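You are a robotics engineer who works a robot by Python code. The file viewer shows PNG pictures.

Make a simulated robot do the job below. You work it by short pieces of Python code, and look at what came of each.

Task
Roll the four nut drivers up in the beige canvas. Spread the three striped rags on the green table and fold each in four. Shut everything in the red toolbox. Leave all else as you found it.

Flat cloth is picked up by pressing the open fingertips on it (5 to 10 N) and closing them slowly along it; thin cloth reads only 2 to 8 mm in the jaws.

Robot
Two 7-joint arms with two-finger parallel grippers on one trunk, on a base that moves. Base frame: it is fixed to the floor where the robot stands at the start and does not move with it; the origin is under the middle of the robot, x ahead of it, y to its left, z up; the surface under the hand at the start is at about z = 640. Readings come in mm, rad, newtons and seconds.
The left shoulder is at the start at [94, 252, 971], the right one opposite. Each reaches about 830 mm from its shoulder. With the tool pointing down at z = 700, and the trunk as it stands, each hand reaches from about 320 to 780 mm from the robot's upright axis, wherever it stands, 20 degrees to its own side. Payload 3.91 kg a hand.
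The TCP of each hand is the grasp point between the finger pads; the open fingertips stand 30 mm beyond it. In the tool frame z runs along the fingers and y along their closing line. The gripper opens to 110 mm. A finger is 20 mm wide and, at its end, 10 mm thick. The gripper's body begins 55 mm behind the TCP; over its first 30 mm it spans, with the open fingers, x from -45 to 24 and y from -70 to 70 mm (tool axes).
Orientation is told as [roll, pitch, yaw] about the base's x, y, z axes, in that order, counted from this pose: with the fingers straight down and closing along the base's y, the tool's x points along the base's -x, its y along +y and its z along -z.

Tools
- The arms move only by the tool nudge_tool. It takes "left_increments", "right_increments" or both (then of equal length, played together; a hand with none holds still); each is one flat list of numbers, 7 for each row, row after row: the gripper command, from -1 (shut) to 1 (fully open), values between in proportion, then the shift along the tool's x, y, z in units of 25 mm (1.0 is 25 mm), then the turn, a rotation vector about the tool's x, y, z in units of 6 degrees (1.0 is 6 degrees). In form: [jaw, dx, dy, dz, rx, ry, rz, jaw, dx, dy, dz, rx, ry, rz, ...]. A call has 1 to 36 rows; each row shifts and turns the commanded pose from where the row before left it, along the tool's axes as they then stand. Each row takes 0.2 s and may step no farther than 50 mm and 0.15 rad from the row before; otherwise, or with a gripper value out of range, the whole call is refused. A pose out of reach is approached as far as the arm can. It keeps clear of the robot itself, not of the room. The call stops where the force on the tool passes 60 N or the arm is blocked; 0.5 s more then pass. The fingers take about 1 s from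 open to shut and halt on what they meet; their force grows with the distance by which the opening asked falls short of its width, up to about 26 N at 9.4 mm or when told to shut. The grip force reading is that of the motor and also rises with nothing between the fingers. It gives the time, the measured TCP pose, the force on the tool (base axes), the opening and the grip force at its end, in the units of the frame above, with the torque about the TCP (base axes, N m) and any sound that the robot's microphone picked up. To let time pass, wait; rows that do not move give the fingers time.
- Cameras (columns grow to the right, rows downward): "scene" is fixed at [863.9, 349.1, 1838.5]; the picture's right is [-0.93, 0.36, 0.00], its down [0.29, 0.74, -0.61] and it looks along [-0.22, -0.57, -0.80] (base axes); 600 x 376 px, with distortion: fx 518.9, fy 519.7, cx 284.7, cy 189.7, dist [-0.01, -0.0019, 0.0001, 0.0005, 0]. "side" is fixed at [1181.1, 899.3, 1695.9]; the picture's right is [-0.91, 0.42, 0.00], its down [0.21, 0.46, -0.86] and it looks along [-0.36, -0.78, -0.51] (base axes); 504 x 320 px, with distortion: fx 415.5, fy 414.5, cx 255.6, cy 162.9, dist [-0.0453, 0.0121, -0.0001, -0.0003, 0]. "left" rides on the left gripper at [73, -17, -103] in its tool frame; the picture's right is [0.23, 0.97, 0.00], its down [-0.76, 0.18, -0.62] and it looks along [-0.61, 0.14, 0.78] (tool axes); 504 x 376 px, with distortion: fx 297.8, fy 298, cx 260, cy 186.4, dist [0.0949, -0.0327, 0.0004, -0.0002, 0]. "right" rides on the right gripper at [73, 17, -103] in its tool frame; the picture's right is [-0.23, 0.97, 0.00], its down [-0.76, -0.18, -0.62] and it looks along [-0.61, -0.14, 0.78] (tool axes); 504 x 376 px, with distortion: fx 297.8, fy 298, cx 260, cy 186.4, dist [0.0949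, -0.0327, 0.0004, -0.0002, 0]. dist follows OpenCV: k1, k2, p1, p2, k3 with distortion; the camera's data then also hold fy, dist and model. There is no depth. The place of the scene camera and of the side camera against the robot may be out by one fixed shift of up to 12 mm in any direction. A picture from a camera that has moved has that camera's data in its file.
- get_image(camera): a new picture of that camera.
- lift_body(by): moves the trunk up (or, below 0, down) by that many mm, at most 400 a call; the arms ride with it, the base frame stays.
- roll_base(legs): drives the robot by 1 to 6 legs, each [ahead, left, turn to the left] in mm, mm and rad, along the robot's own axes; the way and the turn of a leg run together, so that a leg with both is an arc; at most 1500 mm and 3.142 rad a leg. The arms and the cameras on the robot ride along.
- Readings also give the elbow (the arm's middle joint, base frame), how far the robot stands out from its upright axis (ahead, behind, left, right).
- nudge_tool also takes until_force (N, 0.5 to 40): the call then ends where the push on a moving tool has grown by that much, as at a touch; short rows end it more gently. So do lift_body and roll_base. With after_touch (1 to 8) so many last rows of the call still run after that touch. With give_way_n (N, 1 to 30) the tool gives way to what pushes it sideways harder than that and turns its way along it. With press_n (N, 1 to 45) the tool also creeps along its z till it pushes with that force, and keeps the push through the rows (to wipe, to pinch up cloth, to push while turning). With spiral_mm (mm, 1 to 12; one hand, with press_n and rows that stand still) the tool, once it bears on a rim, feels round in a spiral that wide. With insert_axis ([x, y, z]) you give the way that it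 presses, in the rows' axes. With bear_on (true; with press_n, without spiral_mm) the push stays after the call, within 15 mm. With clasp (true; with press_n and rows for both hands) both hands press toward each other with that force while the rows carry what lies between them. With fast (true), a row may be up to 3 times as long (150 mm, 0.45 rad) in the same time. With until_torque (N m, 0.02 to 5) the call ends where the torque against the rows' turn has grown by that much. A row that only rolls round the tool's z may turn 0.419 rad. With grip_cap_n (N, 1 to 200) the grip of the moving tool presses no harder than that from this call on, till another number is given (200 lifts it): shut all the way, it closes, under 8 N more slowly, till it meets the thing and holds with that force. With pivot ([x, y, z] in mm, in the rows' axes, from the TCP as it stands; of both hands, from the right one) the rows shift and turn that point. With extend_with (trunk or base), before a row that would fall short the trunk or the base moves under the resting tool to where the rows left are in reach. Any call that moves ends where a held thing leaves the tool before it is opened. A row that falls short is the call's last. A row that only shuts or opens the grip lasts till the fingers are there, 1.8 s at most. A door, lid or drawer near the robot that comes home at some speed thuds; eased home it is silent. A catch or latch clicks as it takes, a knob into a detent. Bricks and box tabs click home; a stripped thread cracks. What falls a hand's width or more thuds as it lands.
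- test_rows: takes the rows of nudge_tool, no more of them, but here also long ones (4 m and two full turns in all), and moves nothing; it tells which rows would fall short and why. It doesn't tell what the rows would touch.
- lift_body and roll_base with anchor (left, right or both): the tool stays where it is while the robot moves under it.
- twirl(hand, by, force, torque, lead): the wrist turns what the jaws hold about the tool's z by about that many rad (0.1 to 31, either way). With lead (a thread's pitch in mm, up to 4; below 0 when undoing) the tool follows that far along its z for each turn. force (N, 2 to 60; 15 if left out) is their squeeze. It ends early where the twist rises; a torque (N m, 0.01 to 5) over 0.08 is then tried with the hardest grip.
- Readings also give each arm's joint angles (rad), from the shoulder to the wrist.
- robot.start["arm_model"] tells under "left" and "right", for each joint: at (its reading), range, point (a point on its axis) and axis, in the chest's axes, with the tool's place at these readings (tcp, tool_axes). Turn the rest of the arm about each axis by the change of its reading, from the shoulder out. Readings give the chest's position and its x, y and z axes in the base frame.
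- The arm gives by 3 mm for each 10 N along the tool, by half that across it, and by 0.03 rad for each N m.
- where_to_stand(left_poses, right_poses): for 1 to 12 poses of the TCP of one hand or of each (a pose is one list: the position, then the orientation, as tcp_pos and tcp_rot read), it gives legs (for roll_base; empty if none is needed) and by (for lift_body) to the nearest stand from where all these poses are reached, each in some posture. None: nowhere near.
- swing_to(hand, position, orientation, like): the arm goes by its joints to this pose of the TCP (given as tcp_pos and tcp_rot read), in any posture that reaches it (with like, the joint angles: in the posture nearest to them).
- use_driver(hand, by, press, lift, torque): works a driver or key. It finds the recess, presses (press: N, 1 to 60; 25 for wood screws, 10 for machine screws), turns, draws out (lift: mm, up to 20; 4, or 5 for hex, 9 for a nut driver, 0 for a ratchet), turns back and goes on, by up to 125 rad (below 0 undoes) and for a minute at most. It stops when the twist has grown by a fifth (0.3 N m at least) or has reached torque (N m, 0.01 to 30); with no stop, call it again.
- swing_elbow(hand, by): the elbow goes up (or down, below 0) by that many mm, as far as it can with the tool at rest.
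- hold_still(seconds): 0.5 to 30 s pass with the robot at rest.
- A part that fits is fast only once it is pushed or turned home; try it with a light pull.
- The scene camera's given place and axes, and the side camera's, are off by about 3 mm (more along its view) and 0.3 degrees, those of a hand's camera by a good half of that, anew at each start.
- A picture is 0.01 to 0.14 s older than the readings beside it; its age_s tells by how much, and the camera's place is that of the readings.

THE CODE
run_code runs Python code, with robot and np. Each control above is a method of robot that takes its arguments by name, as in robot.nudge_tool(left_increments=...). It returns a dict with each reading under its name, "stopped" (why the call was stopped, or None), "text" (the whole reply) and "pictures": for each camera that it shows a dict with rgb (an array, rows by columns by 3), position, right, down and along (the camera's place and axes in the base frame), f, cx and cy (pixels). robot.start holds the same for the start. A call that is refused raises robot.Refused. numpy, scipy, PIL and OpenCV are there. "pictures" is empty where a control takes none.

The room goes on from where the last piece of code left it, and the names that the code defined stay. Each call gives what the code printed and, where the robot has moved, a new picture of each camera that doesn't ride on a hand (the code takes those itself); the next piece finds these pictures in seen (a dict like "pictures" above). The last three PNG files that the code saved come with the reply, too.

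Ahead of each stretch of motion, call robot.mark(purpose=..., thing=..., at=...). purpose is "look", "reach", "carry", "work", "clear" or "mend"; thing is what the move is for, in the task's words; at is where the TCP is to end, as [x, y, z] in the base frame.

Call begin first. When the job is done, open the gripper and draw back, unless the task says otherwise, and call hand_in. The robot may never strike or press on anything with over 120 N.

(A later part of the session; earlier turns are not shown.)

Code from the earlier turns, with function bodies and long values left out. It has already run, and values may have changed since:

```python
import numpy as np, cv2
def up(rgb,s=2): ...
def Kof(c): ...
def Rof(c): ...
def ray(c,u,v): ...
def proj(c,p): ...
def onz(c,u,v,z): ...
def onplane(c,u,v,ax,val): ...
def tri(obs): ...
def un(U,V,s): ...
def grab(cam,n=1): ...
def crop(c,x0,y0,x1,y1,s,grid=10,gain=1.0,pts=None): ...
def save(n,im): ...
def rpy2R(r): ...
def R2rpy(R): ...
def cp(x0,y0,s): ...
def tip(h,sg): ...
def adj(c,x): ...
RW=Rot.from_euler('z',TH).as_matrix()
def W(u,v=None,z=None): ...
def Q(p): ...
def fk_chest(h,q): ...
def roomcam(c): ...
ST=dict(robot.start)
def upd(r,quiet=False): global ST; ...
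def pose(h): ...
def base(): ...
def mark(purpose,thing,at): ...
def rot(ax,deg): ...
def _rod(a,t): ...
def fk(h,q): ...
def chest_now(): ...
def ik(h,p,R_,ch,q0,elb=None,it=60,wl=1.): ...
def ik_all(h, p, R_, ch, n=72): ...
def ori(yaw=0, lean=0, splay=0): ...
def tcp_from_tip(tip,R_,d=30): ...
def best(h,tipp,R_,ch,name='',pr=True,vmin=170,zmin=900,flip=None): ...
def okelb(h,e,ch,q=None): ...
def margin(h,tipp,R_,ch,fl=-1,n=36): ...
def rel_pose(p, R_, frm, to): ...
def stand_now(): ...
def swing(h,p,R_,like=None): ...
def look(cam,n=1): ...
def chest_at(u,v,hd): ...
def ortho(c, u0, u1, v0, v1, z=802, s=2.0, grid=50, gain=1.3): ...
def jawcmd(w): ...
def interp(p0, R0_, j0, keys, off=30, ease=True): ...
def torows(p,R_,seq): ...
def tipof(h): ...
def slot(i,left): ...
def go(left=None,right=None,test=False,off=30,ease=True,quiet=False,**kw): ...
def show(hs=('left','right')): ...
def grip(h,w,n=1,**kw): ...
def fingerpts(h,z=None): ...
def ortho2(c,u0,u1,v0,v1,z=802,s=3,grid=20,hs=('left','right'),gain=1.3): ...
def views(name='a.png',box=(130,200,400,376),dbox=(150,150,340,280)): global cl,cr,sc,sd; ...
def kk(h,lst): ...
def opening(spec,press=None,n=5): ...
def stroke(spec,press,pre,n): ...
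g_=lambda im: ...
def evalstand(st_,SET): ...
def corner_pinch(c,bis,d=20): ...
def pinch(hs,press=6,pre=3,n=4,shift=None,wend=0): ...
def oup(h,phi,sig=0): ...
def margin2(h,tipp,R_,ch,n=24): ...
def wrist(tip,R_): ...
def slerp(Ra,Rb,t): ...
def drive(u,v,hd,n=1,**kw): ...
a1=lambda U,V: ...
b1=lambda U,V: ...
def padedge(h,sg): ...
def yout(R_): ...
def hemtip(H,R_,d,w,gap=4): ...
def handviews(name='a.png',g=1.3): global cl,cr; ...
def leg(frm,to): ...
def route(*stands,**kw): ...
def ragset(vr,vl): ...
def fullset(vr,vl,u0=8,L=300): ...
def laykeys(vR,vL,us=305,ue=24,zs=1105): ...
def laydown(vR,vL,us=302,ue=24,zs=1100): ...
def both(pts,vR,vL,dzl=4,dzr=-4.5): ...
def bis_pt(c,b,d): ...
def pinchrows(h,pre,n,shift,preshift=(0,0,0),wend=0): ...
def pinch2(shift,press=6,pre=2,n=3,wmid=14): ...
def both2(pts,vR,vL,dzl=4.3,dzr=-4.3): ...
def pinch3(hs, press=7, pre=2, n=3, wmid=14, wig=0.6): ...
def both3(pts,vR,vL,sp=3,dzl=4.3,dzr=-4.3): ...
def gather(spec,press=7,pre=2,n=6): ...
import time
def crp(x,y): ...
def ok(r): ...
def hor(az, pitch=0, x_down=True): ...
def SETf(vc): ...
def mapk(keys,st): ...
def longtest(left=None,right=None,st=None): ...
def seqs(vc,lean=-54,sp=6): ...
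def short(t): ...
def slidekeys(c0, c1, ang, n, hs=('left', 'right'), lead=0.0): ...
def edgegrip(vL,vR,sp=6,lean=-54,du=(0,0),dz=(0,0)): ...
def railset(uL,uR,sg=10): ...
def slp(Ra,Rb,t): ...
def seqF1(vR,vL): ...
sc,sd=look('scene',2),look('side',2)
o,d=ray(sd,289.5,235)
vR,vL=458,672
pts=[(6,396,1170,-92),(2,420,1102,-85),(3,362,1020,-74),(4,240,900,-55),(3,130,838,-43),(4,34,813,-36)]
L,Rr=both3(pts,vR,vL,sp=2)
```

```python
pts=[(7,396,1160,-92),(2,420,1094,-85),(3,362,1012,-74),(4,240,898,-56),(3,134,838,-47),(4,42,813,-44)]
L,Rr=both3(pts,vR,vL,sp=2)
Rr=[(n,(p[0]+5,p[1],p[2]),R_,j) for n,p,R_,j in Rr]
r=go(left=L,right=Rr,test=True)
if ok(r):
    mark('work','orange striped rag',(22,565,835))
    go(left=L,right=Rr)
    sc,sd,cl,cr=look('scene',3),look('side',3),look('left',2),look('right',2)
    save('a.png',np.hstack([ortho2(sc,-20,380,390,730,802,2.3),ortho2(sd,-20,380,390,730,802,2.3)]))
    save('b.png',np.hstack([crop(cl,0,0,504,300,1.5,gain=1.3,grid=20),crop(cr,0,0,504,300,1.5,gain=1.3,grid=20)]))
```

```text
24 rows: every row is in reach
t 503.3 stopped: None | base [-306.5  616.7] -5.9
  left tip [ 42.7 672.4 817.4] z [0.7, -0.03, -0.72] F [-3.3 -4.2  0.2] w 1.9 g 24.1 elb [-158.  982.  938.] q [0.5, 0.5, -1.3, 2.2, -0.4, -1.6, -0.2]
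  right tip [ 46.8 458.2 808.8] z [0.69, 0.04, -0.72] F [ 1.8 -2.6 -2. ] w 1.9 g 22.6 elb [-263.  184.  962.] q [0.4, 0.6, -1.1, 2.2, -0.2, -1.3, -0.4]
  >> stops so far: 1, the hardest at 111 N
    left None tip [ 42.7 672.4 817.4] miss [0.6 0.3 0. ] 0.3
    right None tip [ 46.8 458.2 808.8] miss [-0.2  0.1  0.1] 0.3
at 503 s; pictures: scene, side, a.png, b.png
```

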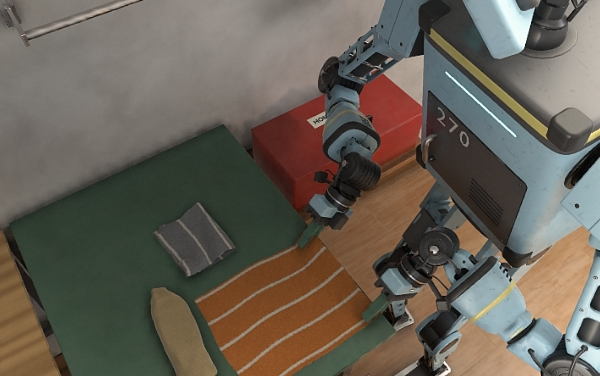

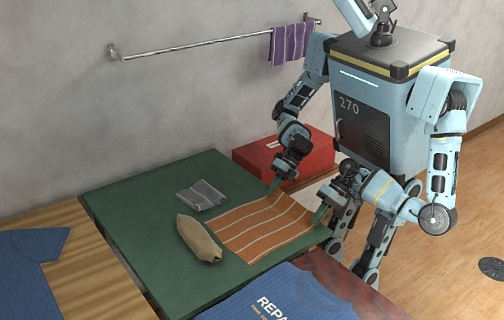

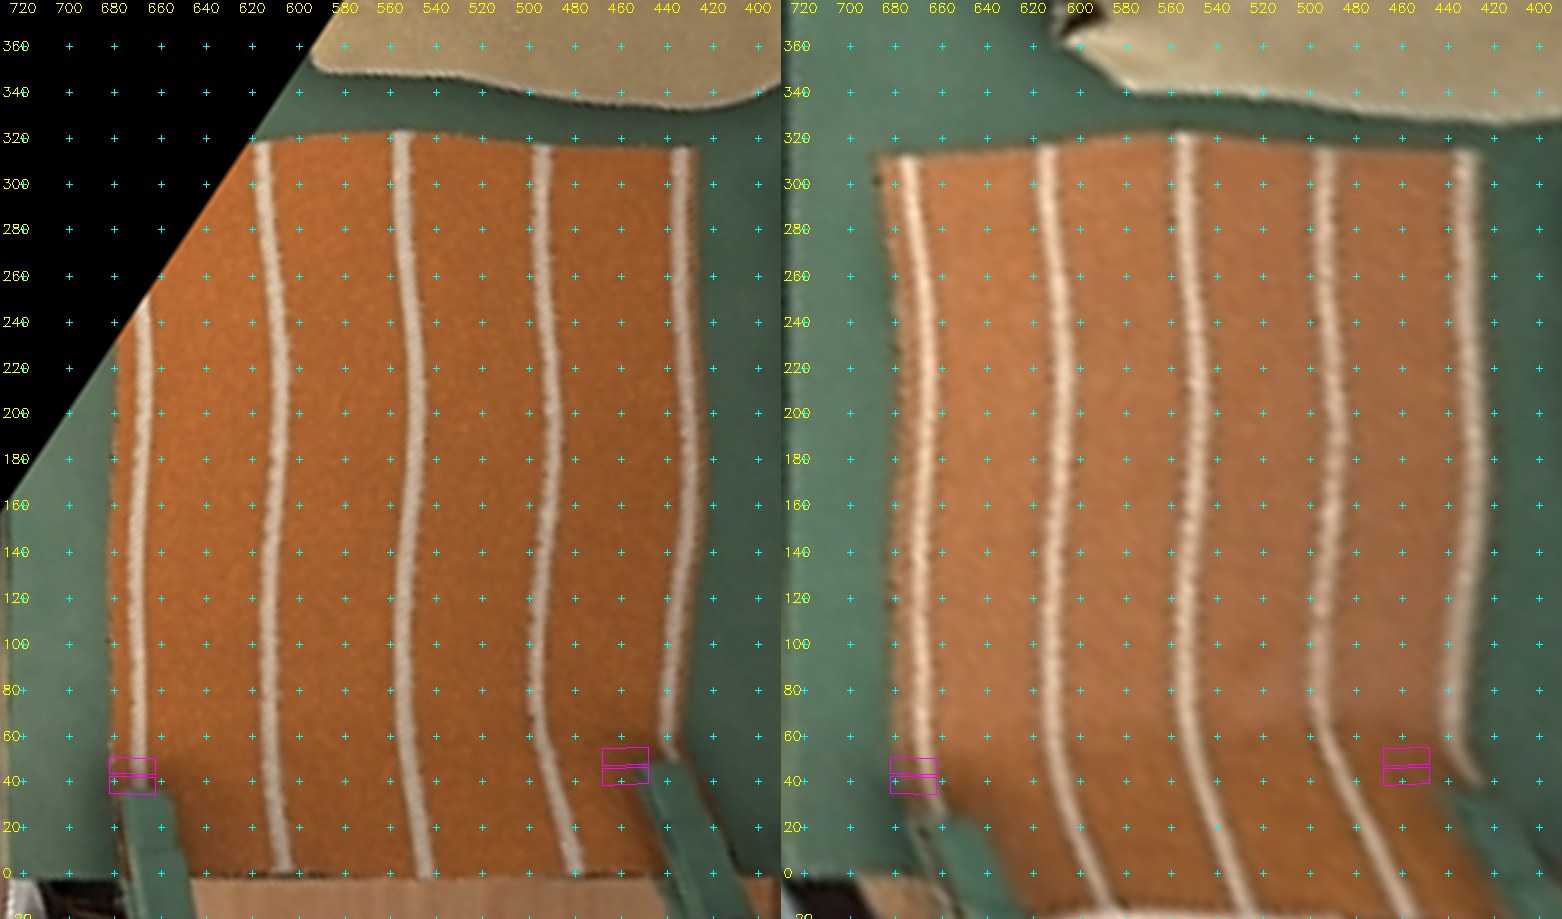

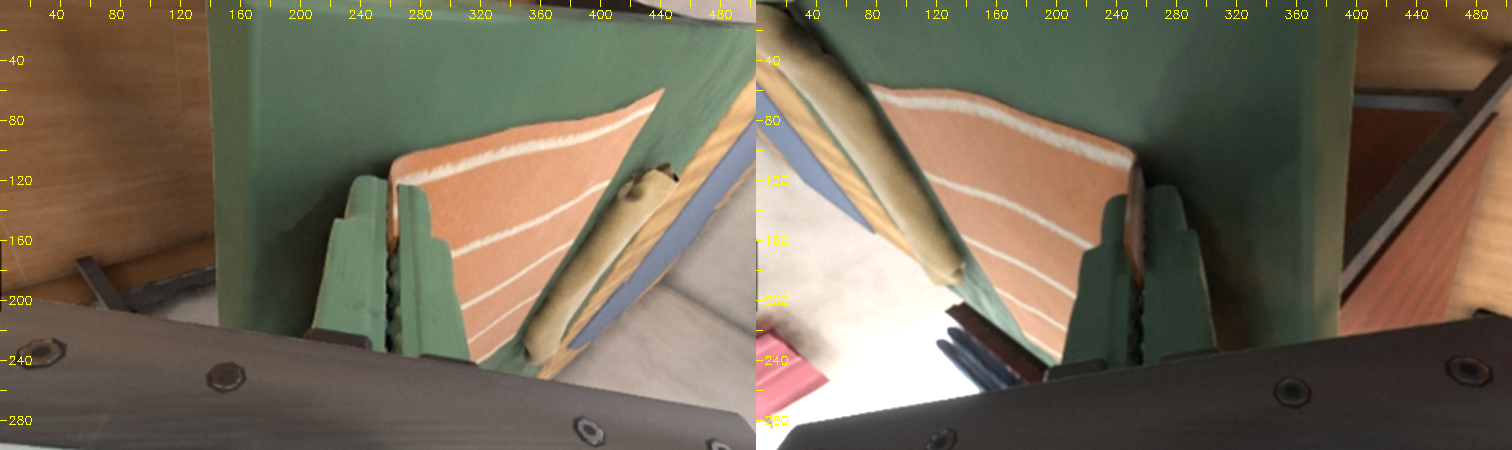

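```python
tl,tr=tipof('left'),tipof('right')
L=[(2,tl+[-3,0,11],None,34),(3,tl+[-36,0,46],None,40)]; Rr=[(2,tr+[-3,0,11],None,34),(3,tr+[-40,0,50],None,40)]
r=go(left=L,right=Rr,test=True)
if ok(r):
    mark('clear','orange striped rag',(-15,565,882))
    go(left=L,right=Rr)
    time.sleep(1.0)
    sc,sd,cl,cr=look('scene',3),look('side',3),look('left',2),look('right',2)
    save('a.png',np.hstack([ortho2(sc,-40,360,390,730,802,2.3),ortho2(sd,-40,360,390,730,802,2.3)]))
    save('b.png',np.hstack([crop(cl,0,0,504,300,1.5,gain=1.3,grid=20),crop(cr,0,0,504,300,1.5,gain=1.3,grid=20)]))
```

```text
5 rows: every row is in reach
t 504.8 stopped: None | base [-306.5  616.7] -5.9
  left tip [  6.4 672.9 863.4] z [0.7, -0.03, -0.72] F [-3.1 -3.8  0.4] w 40.2 g 0.0 elb [-166.  975.  932.] q [0.5, 0.4, -1.3, 2.3, -0.4, -1.8, -0.3]
  right tip [  6.3 458.1 858.2] z [0.69, 0.04, -0.72] F [ 1.9 -2.6 -2.1] w 39.8 g 0.1 elb [-273.  173.  968.] q [0.4, 0.7, -1.1, 2.4, -0.2, -1.5, -0.4]
  >> stops so far: 1, the hardest at 111 N
    left None tip [  6.4 672.9 863.4] miss [-0.3  0.5  0. ] 0.1
    right None tip [  6.3 458.1 858.2] miss [-0.5 -0.1 -0.6] 0.1
at 505 s; pictures: scene, side, a.png, b.png
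```

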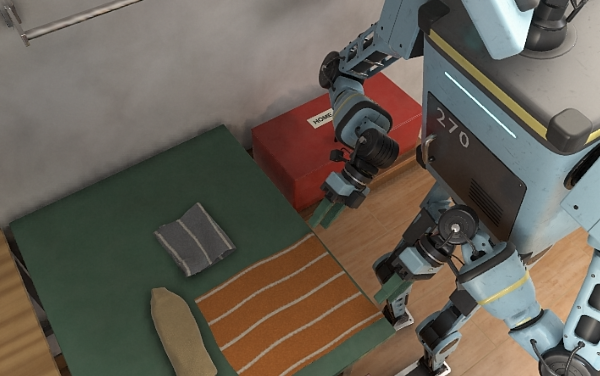

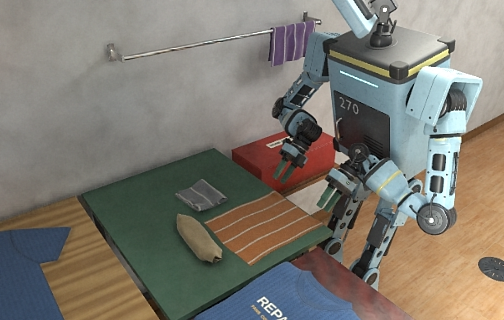

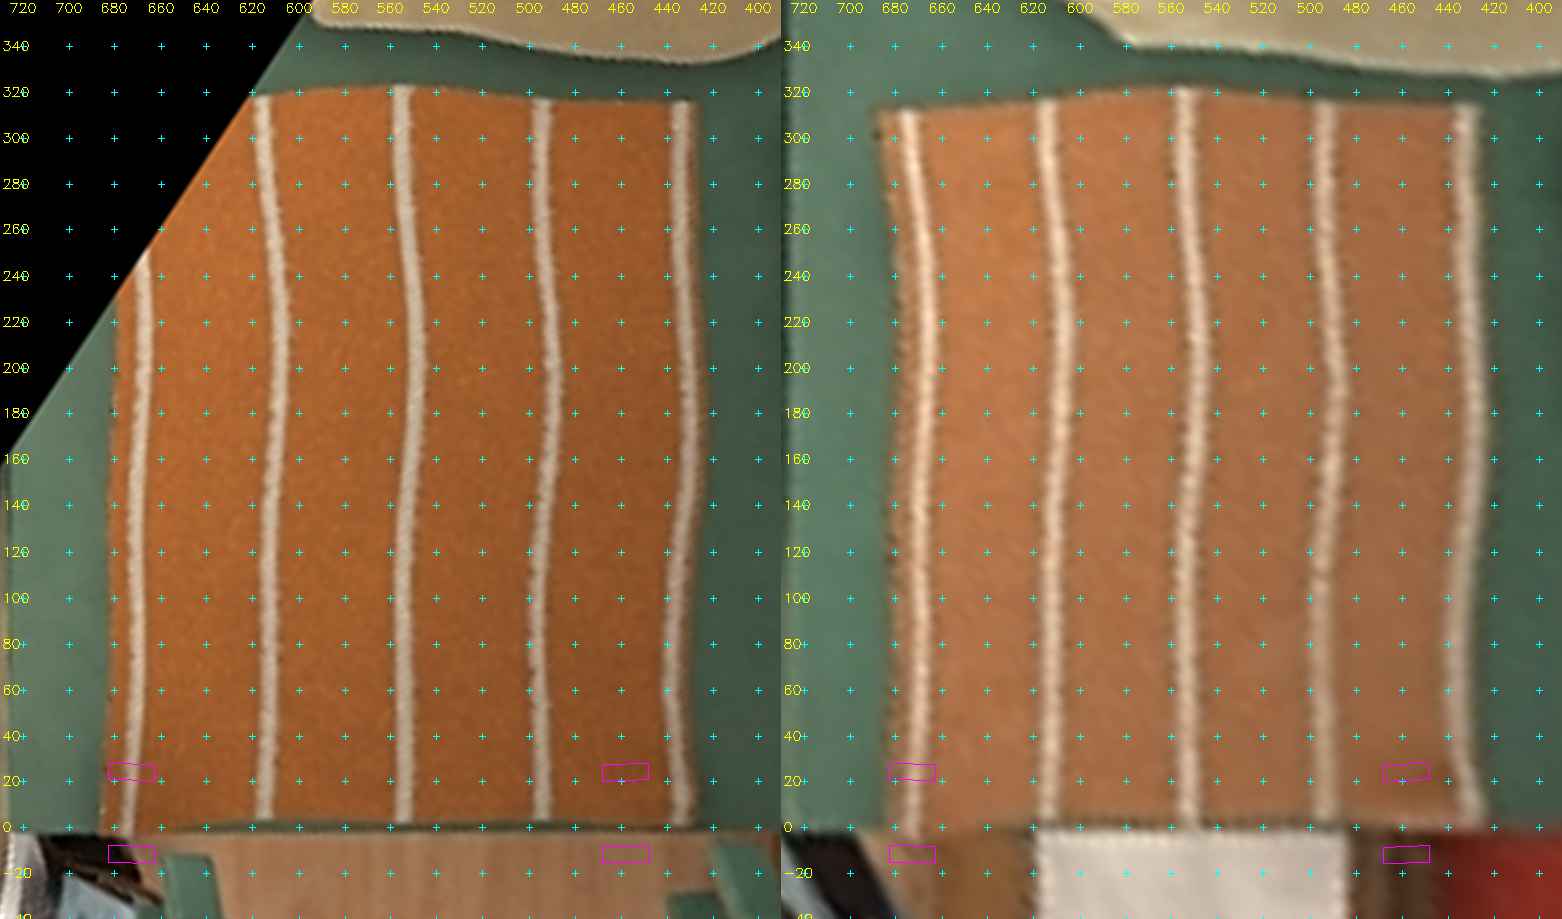

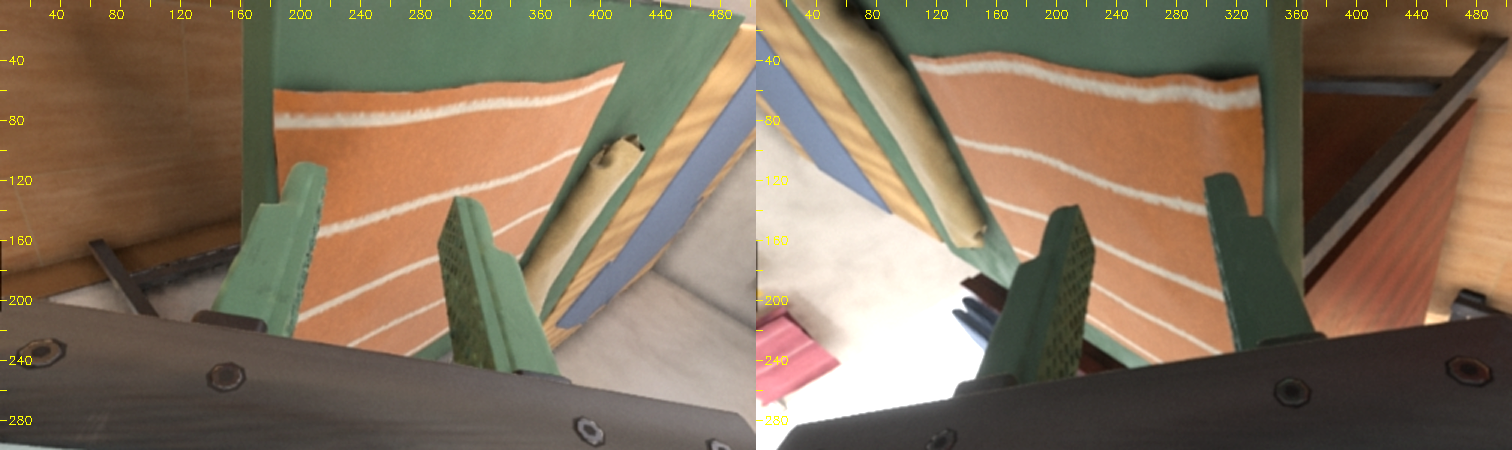

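```python
upd(robot.hold_still(seconds=1.0),True)
F0={h:np.array(ST[h+'_wrist_force']) for h in('left','right')}
def dF(): return {h:((np.array(ST[h+'_wrist_force'])-F0[h])@RW).round(1).tolist() for h in F0}
mark('reach','orange striped rag',(48,558,845))
L=[(2,(52,671,850),ori(-90,-42,2),40),(2,(68,670,826.5),ori(-90,-42,2),40)]; Rr=[(2,(52,450,843),ori(90,-42,-2),40),(2,(68,446,818.5),ori(90,-42,-2),40)]
go(left=L,right=Rr); print(dF())
grip('both',40,3,press_n=2.0); print(dF())
```

```text
t 506.9 stopped: None | base [-306.5  616.7] -5.9
  left tip [ 68.6 669.5 826.3] z [0.66, -0.04, -0.75] F [-3.7 -4.   0.3] w 40.2 g 0.0 elb [-142.  975.  941.] q [0.5, 0.4, -1.2, 2.1, -0.2, -1.6, -0.3]
  right tip [ 67.9 446.1 819. ] z [0.67, 0.03, -0.74] F [ 1.7 -2.4 -2. ] w 39.8 g 0.1 elb [-245.  179.  969.] q [0.5, 0.7, -1.0, 2.2, -0.1, -1.3, -0.5]
  >> stops so far: 1, the hardest at 111 N
    left None tip [ 68.6 669.5 826.3] miss [ 0.8 -0.5 -0.1] 0.4
    right None tip [ 67.9 446.1 819. ] miss [-0.1  0.2  0.5] 0.3
{'left': [-0.5, 0.1, -0.1], 'right': [-0.1, -0.1, -0.2]}
t 507.9 stopped: None | base [-306.5  616.7] -5.9
  left tip [ 67.5 669.6 826.6] z [0.66, -0.04, -0.75] F [-3.4 -4.4  0.5] w 40.2 g 0.1 elb [-142.  976.  942.] q [0.5, 0.4, -1.2, 2.1, -0.2, -1.6, -0.3]
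  right tip [ 69.6 446.1 817.7] z [0.67, 0.03, -0.74] F [ 0.3 -2.3  3.4] w 39.4 g 0.0 elb [-244.  179.  969.] q [0.5, 0.7, -1.0, 2.2, -0.1, -1.3, -0.5]
  >> stops so far: 1, the hardest at 111 N
{'left': [-0.2, -0.3, 0.1], 'right': [-1.5, 0.0, 5.2]}
at 508 s; pictures: scene, side
```

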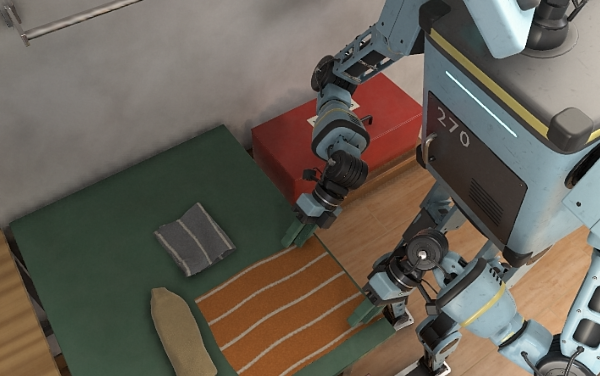

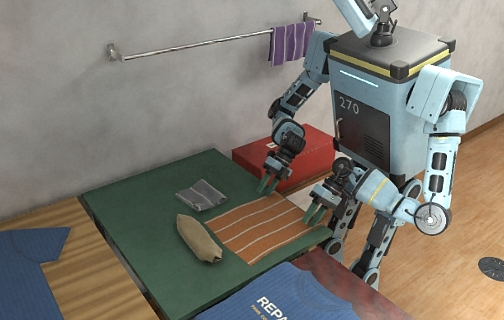

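```python
grip('left',40,3,press_n=5.5); print(dF())
if dF()['left'][2]<1.5:
    grip('left',40,2,press_n=5.5); print(dF())
if dF()['left'][2]>1.5:
    tl,tr=tipof('left'),tipof('right')
    mark('work','orange striped rag',(25,558,845))
    go(left=[(3,tl+[-22,0,-.6],None,None)],right=[(3,tr+[-26,-1,-.6],None,None)]); print(dF())
sc=look('scene',2); cl,cr=look('left'),look('right')
save('a.png',np.hstack([ortho2(sc,-50,340,390,730,802,1.6),crop(cl,120,20,400,250,2.713,grid=0)[:624],crop(cr,120,20,400,250,2.713,grid=0)[:624]]))
```

```text
t 508.9 stopped: None | base [-306.5  616.7] -5.9
  left tip [ 69.  670.  825.6] z [0.66, -0.04, -0.75] F [-3.1 -3.9  0.4] w 40.2 g 0.0 elb [-142.  976.  942.] q [0.5, 0.4, -1.2, 2.1, -0.2, -1.6, -0.3]
  >> stops so far: 1, the hardest at 111 N
{'left': [0.1, 0.2, 0.0], 'right': [-1.4, 0.2, 5.1]}
t 509.6 stopped: None | base [-306.5  616.7] -5.9
  left tip [ 69.4 669.4 824.6] z [0.66, -0.04, -0.75] F [-3.7 -3.8  2.4] w 40.0 g 0.0 elb [-142.  975.  942.] q [0.5, 0.4, -1.2, 2.1, -0.2, -1.6, -0.3]
  >> stops so far: 1, the hardest at 111 N
{'left': [-0.5, 0.3, 2.0], 'right': [-1.4, 0.2, 4.8]}
t 510.7 stopped: None | base [-306.5  616.7] -5.9
  left tip [ 47.7 669.9 824.2] z [0.66, -0.04, -0.75] F [-2.4 -4.2  3.5] w 39.7 g 0.1 elb [-154.  977.  938.] q [0.5, 0.4, -1.2, 2.2, -0.3, -1.6, -0.3]
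  right tip [ 45.8 445.  817.7] z [0.67, 0.03, -0.74] F [ 3.3 -2.3  4.5] w 38.7 g 0.1 elb [-261.  173.  970.] q [0.4, 0.7, -1.1, 2.2, -0.1, -1.3, -0.5]
  >> stops so far: 1, the hardest at 111 N
    left None tip [ 47.7 669.9 824.2] miss [0.3 0.5 0.2] 0.1
    right None tip [ 45.8 445.  817.7] miss [2.  0.1 0.5] 0.3
{'left': [0.8, -0.1, 3.1], 'right': [1.5, 0.1, 6.3]}
at 511 s; pictures: scene, side
```

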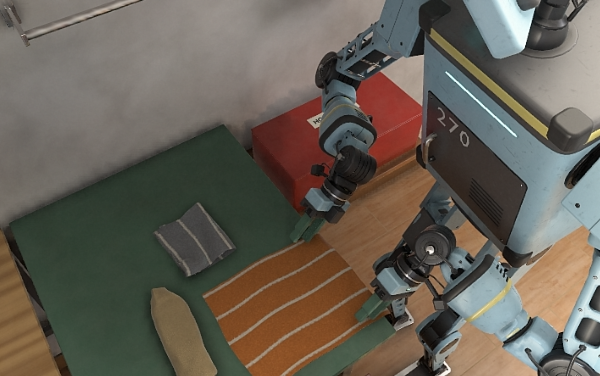

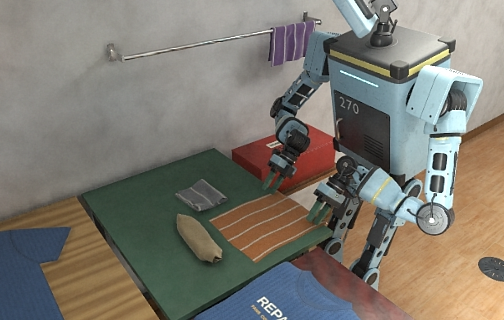

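```python
sc=look('scene',2); cl,cr=look('left'),look('right')
save('a.png',ortho2(sc,-50,340,390,730,802,2))
save('b.png',np.hstack([crop(cl,100,20,420,260,2.4,gain=1.3,grid=20),crop(cr,100,20,420,260,2.4,gain=1.3,grid=20)]))
def edge2(vL,vR,sp,tl,tr,lean=-52):
    # from fingertips on the cloth, up and round the overhang, to under it
    ks=[(2,None,None,42,-43),(3,-22,846,48,-46),(2,-27,815,50,lean+2),(2,2,802,48,lean)]
    L=[(n,tl+[-8,0,18] if u is None else (u,vL,z),ori(-90,l,sp),w) for n,u,z,w,l in ks]
    Rr=[(n,tr+[-8,0,18] if u is None else (u,vR,z-7),ori(90,l,-sp),w) for n,u,z,w,l in ks]
    return L,Rr
L,Rr=edge2(671,443,3,tipof('left'),tipof('right'))
r=go(left=L,right=Rr,test=True)
```

```text
9 rows: every row is in reach
at 511 s; pictures: scene, side, a.png, b.png
```

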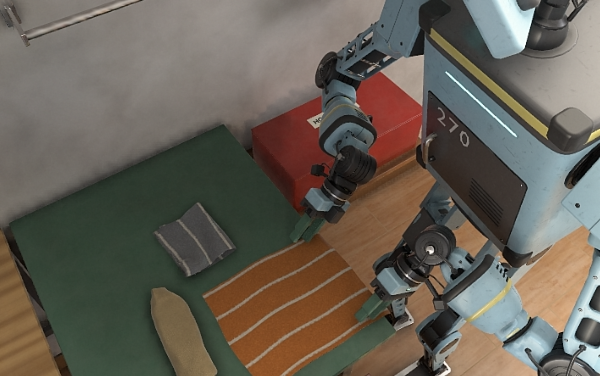

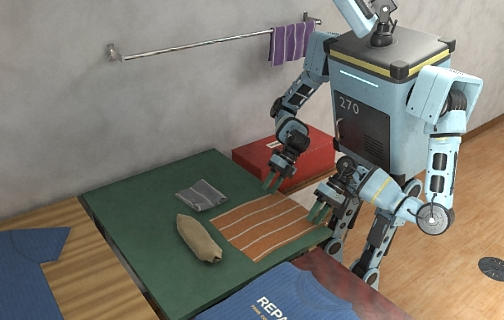

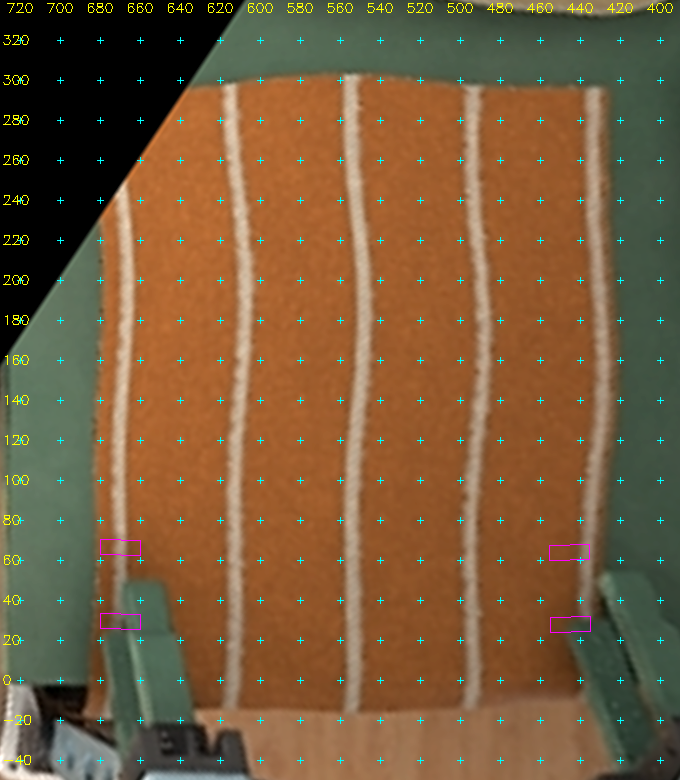

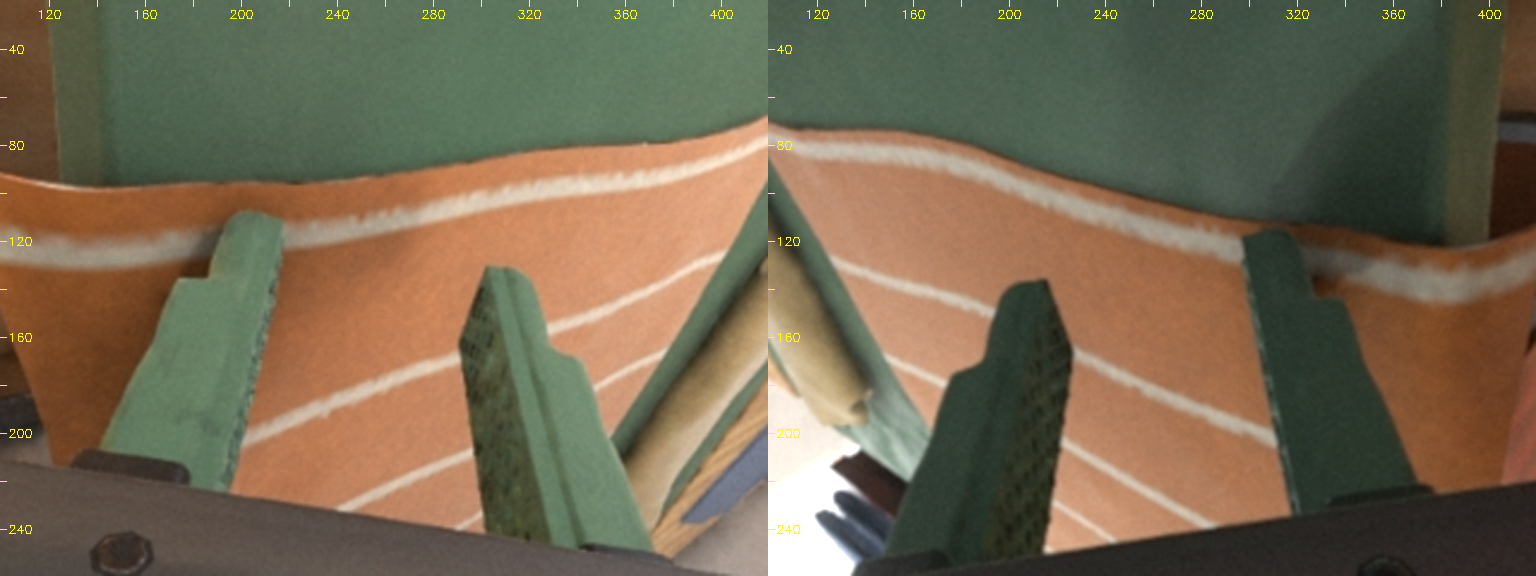

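```python
tl,tr=tipof('left')+[-4,0,0],tipof('right')+[-7,0,0]
L,Rr=edge2(671,446,3,tl,tr)
L=[(1,tl,None,None)]+L; Rr=[(1,tr,None,None)]+Rr
r=go(left=L,right=Rr,test=True)
if ok(r):
    mark('reach','orange striped rag',(-22,558,816))
    go(left=L,right=Rr)
    cl,cr=look('left'),look('right')
    save('b.png',np.hstack([crop(cl,100,20,420,260,2.4,gain=1.3,grid=20),crop(cr,100,20,420,260,2.4,gain=1.3,grid=20)]))
```

```text
10 rows: every row is in reach
t 513.9 stopped: None | base [-306.5  616.7] -5.9
  left tip [  2.8 671.2 800.9] z [0.79, -0.06, -0.61] F [-3.3 -3.8  0.3] w 49.3 g 0.0 elb [-128.  989.  953.] q [0.6, 0.5, -1.6, 2.1, -0.5, -1.7, 0.1]
  right tip [  0.2 445.9 792.8] z [0.78, 0.05, -0.62] F [ 1.5 -2.6 -2. ] w 48.6 g 0.0 elb [-316.  164.  972.] q [0.2, 0.7, -1.1, 2.2, -0.6, -1.1, -0.3]
  >> stops so far: 1, the hardest at 111 N
    left None tip [  2.8 671.2 800.9] miss [ 0.8  0.4 -1.1] 0.3
    right None tip [  0.2 445.9 792.8] miss [-1.7 -0.1 -2.1] 0.4
at 514 s; pictures: scene, side, b.png
```

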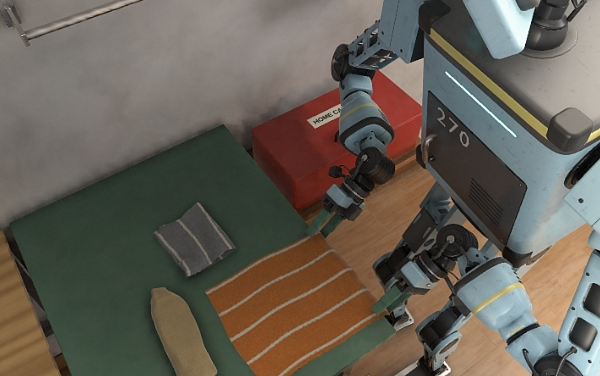

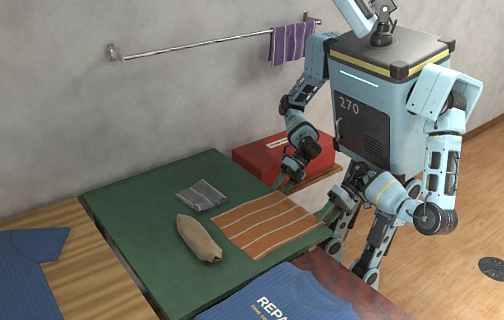

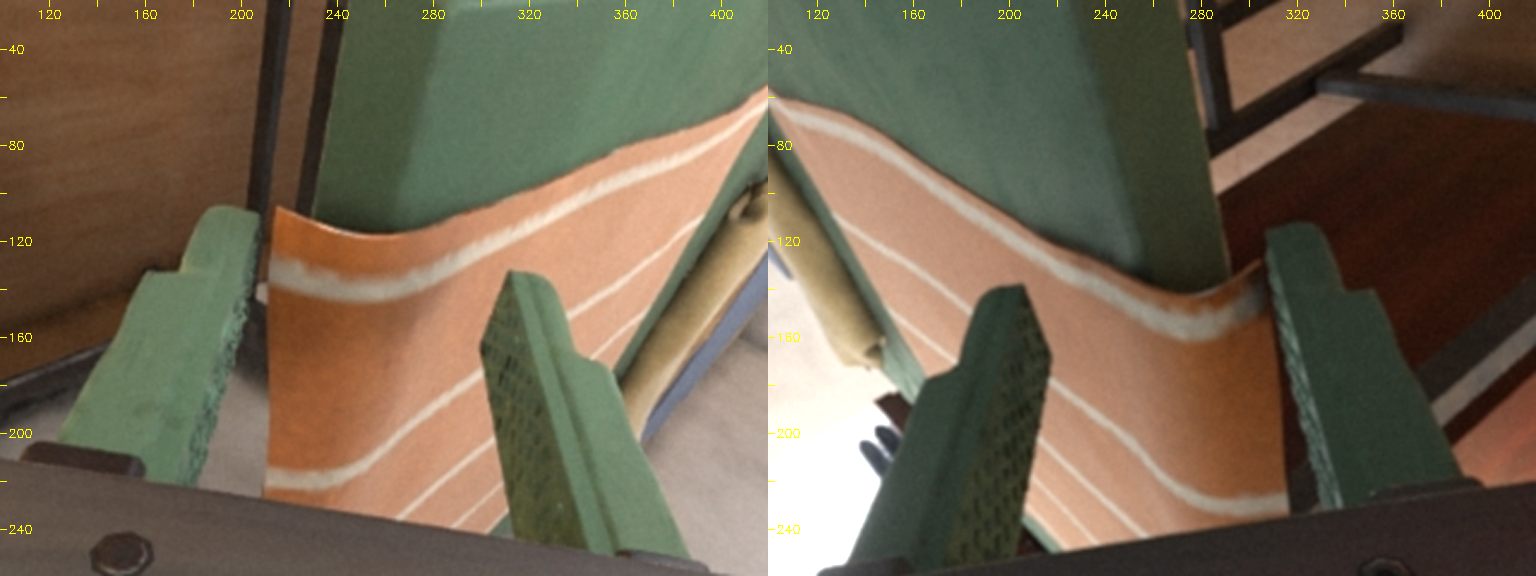

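```python
ks=[(1,3,797,47),(1,8.5,797,44),(2,-1.5,806,28),(1,-2.5,808.5,15)]
vL,vR=672,447
L=[(n,(u,vL,z),None,w) for n,u,z,w in ks]; Rr=[(n,(u-1,vR,z-8.5),None,w) for n,u,z,w in ks]
go(left=L,right=Rr,ease=False)
cl,cr=look('left'),look('right')
save('b.png',np.hstack([crop(cl,180,60,340,220,4.5,gain=1.4,grid=10),crop(cr,180,60,340,220,4.5,gain=1.4,grid=10)]))
```

```text
t 515.2 stopped: None | base [-306.5  616.7] -5.9
  left tip [ -2.7 671.7 808.9] z [0.79, -0.06, -0.61] F [-2.9 -3.8  0.2] w 15.2 g 0.2 elb [-129.  989.  952.] q [0.6, 0.5, -1.6, 2.2, -0.6, -1.7, 0.1]
  right tip [ -2.9 446.9 800.4] z [0.79, 0.05, -0.61] F [ 1.9 -2.3 -2.1] w 14.7 g 0.2 elb [-318.  164.  973.] q [0.2, 0.7, -1.1, 2.2, -0.6, -1.1, -0.3]
  >> stops so far: 1, the hardest at 111 N
    left None tip [ -2.7 671.7 808.9] miss [-0.2 -0.3  0.4] 0.0
    right None tip [ -2.9 446.9 800.4] miss [ 0.5 -0.1  0.3] 0.2
at 515 s; pictures: scene, side, b.png
```

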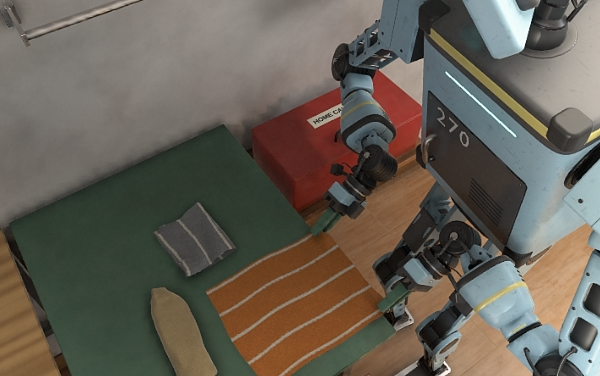

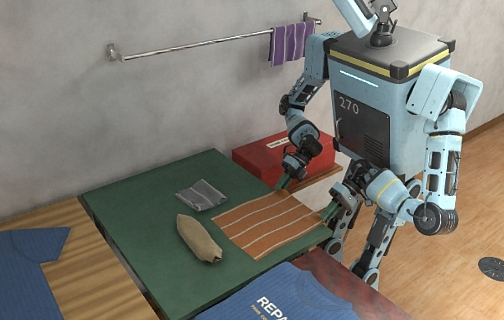

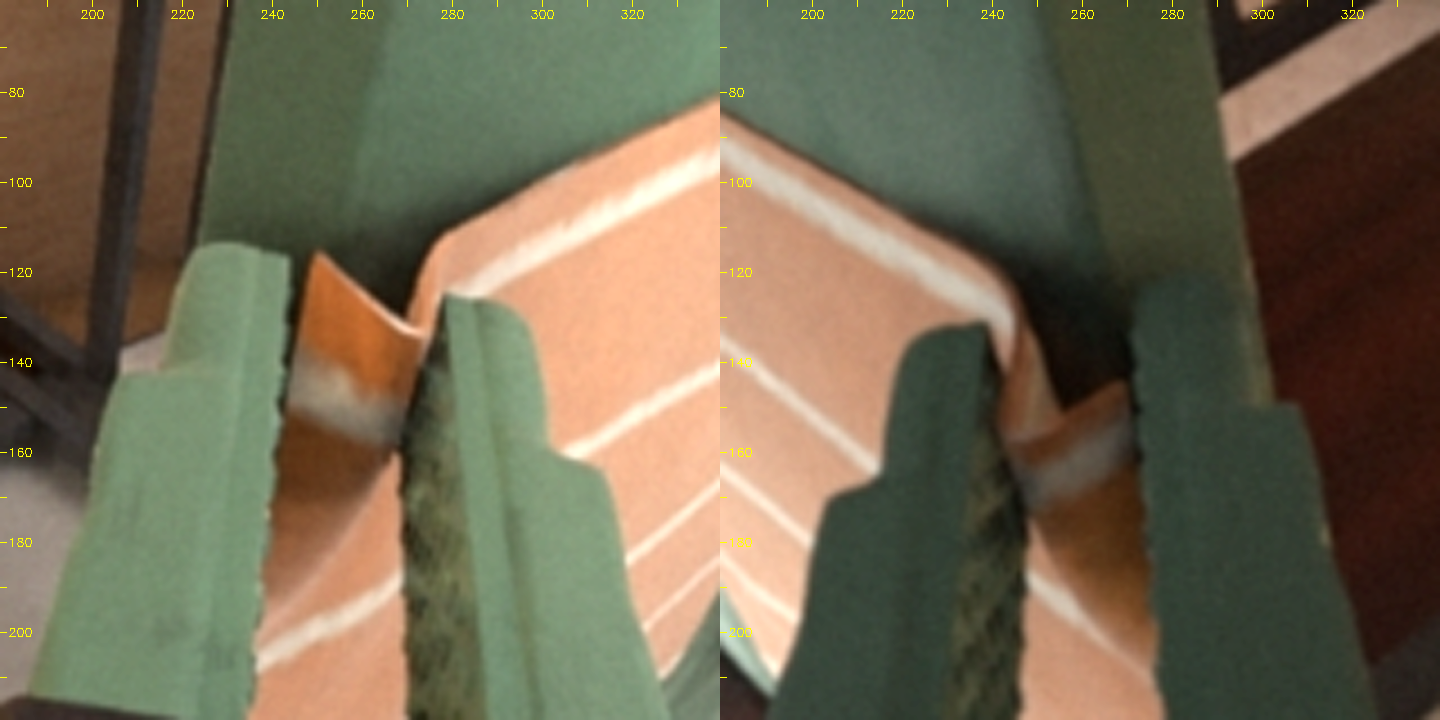

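```python
tl,tr=tipof('left'),tipof('right')
mark('mend','orange striped rag',(-36,558,824))
go(left=[(2,tl+[-9,2,1.5],None,None)],right=[(2,tr+[-9,-2,1.5],None,None)])
cl,cr=look('left',2),look('right',2)
save('b.png',np.hstack([crop(cl,180,60,340,220,4.5,gain=1.4,grid=10),crop(cr,180,60,340,220,4.5,gain=1.4,grid=10)]))
```

```text
t 516.0 stopped: None | base [-306.5  616.7] -5.9
  left tip [-12.  673.6 810.2] z [0.79, -0.05, -0.62] F [-3.1 -3.7  0.4] w 15.2 g 0.1 elb [-134.  990.  950.] q [0.6, 0.5, -1.6, 2.2, -0.6, -1.7, 0.1]
  right tip [-12.4 445.2 801.1] z [0.79, 0.05, -0.61] F [ 1.9 -2.1 -2.1] w 14.7 g 0.9 elb [-324.  161.  976.] q [0.2, 0.8, -1.1, 2.2, -0.6, -1.2, -0.3]
  >> stops so far: 1, the hardest at 111 N
    left None tip [-12.  673.6 810.2] miss [-0.2 -0.1 -0.1] 0.2
    right None tip [-12.4 445.2 801.1] miss [-0.4  0.3 -0.8] 0.1
at 516 s; pictures: scene, side, b.png
```

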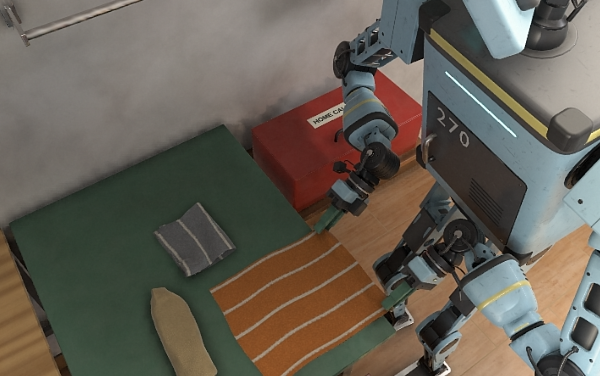

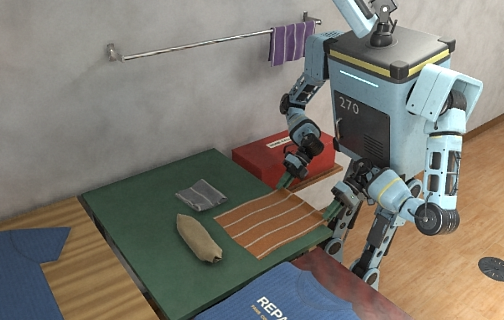

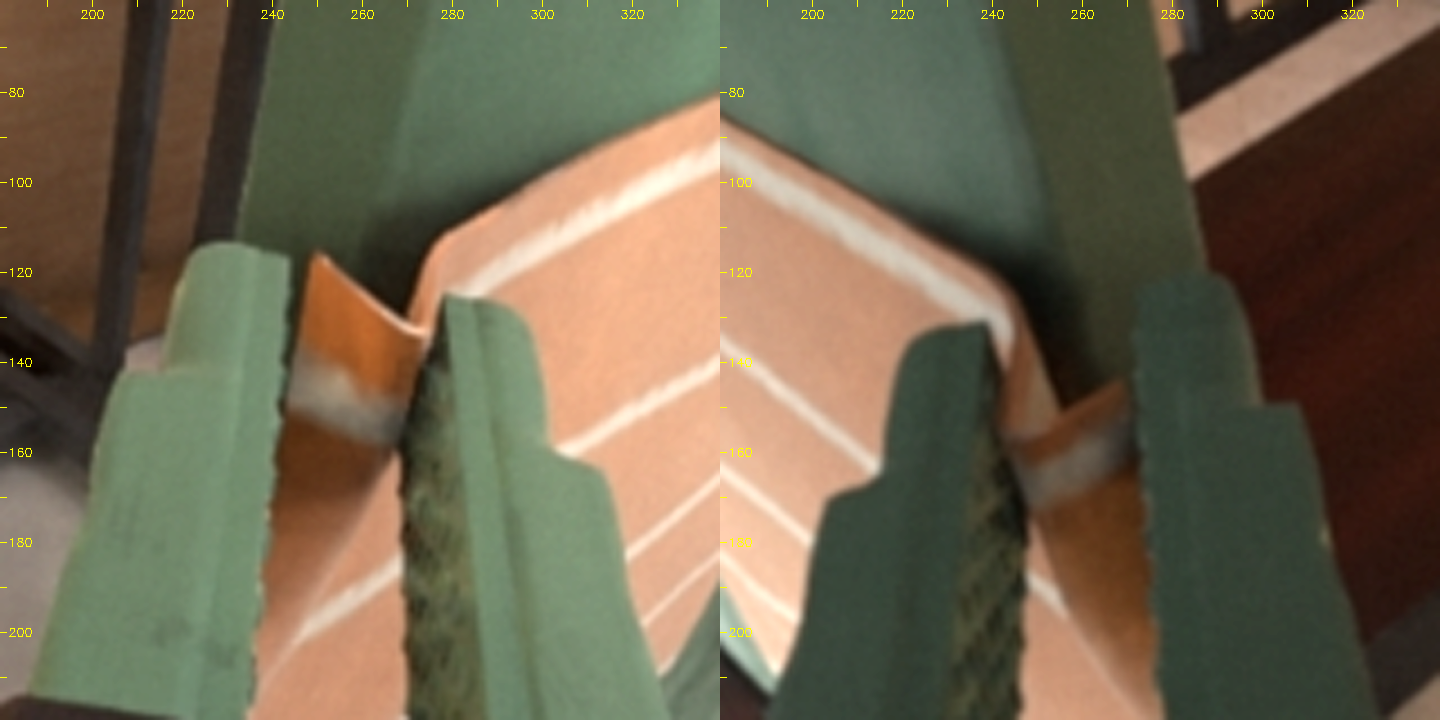

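```python
def aboutpad(h,lean,w,dE=(0,0),depth=10):
    # keep the point of the lower pad 'depth' behind the tip in place (plus dE), change lean and opening
    p,R_=pose(h); s=1 if h=='left' else -1; up=s*R_[:,1]
    E=tipof(h)-depth*R_[:,2]-ST[h+'_grip_width']/2*up+np.array([dE[0],0,dE[1]])
    R2=ori(-90*s,lean,3*s); return E+depth*R2[:,2]+w/2*s*R2[:,1],R2
for lean in(-62,-66,-70,-75):
    a,b=aboutpad('left',lean,27,(-7,2)),aboutpad('right',lean,27,(-7,2))
    print(lean,a[0],b[0],short(longtest(left=[(1,a[0],a[1],27)],right=[(1,b[0],b[1],27)])))
```

```text
-62 [-16.4 673.6 819.6] [-16.6 445.3 810.6] left hand would fall short: row 1 (row 1: the arm would meet the robot's body; short by 3.0 mm and 0.07 rad; no clear posture reaches the last pose from here; it does with the base -71.0 mm ahead and 71.0 to the left; it does with the tool turned by [-0.052, 0.262, 0.0] rad about the base axes
-66 [-16.9 673.6 820.7] [-17.1 445.3 811.7] left hand would fall short: row 1 (row 1: the arm would meet the robot's body; short by 4.0 mm and 0.105 rad; no clear posture reaches the last pose from here; it does with the base -71.0 mm ahead and 71.0 to the left; it does with the tool turned by [-0.052, 0.262, 0.0] rad about the base axes
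-70 [-17.5 673.6 821.7] [-17.8 445.3 812.7] left hand would fall short: row 1 (row 1: the arm would meet the robot's body; short by 7.0 mm and 0.192 rad; no clear posture reaches the last pose from here; it does with the base -71.0 mm ahead and 71.0 to the left; it does with the tool turned by [0.035, 0.192, 0.175] rad about the base axes
-75 [-18.4 673.6 822.9] [-18.6 445.3 813.9] left hand would fall short: row 1 (row 1: the arm would meet the robot's body; short by 7.0 mm and 0.262 rad; no clear posture reaches the last pose from here; it does with the base -71.0 mm ahead and 71.0 to the left; it does with the tool turned by [0.052, -0.262, 0.0] rad about the base axes
at 516 s; pictures: scene, side
```

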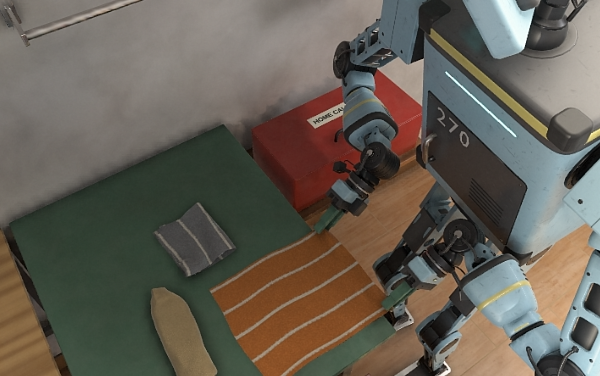

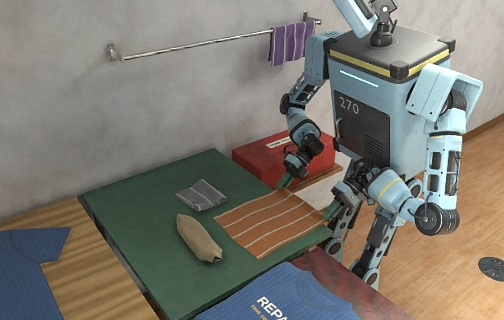

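```python
a0,b0=aboutpad('left',-53,28,(-1,0)),aboutpad('right',-54,28,(-1,0))
a,b=aboutpad('left',-54,28,(-9,-1)),aboutpad('right',-58,28,(-9,-1))
L=[(2,a0[0],a0[1],28),(2,a[0],a[1],28)]; Rr=[(2,b0[0],b0[1],28),(2,b[0],b[1],28)]
r=go(left=L,right=Rr,test=True)
if ok(r):
    go(left=L,right=Rr)
    cl,cr=look('left',2),look('right',2)
    save('b.png',np.hstack([crop(cl,180,60,340,220,4.5,gain=1.4,grid=10),crop(cr,180,60,340,220,4.5,gain=1.4,grid=10)]))
```

```text
4 rows: every row is in reach
t 517.3 stopped: None | base [-306.5  616.7] -5.9
  left tip [-17.5 673.8 815.2] z [0.81, -0.05, -0.59] F [-2.9 -3.8  0.5] w 28.2 g 0.1 elb [-138.  988.  948.] q [0.6, 0.5, -1.7, 2.2, -0.6, -1.7, 0.1]
  right tip [-18.  445.7 808. ] z [0.85, 0.05, -0.53] F [ 1.5 -2.2 -2.1] w 28.5 g 0.0 elb [-339.  162.  976.] q [0.1, 0.8, -1.1, 2.2, -0.8, -1.1, -0.2]
  >> stops so far: 1, the hardest at 111 N
    left None tip [-17.5 673.8 815.2] miss [-0.4  0.1  0.3] 0.3
    right None tip [-18.  445.7 808. ] miss [-0.1  0.5  1. ] 0.2
at 517 s; pictures: scene, side, b.png
```

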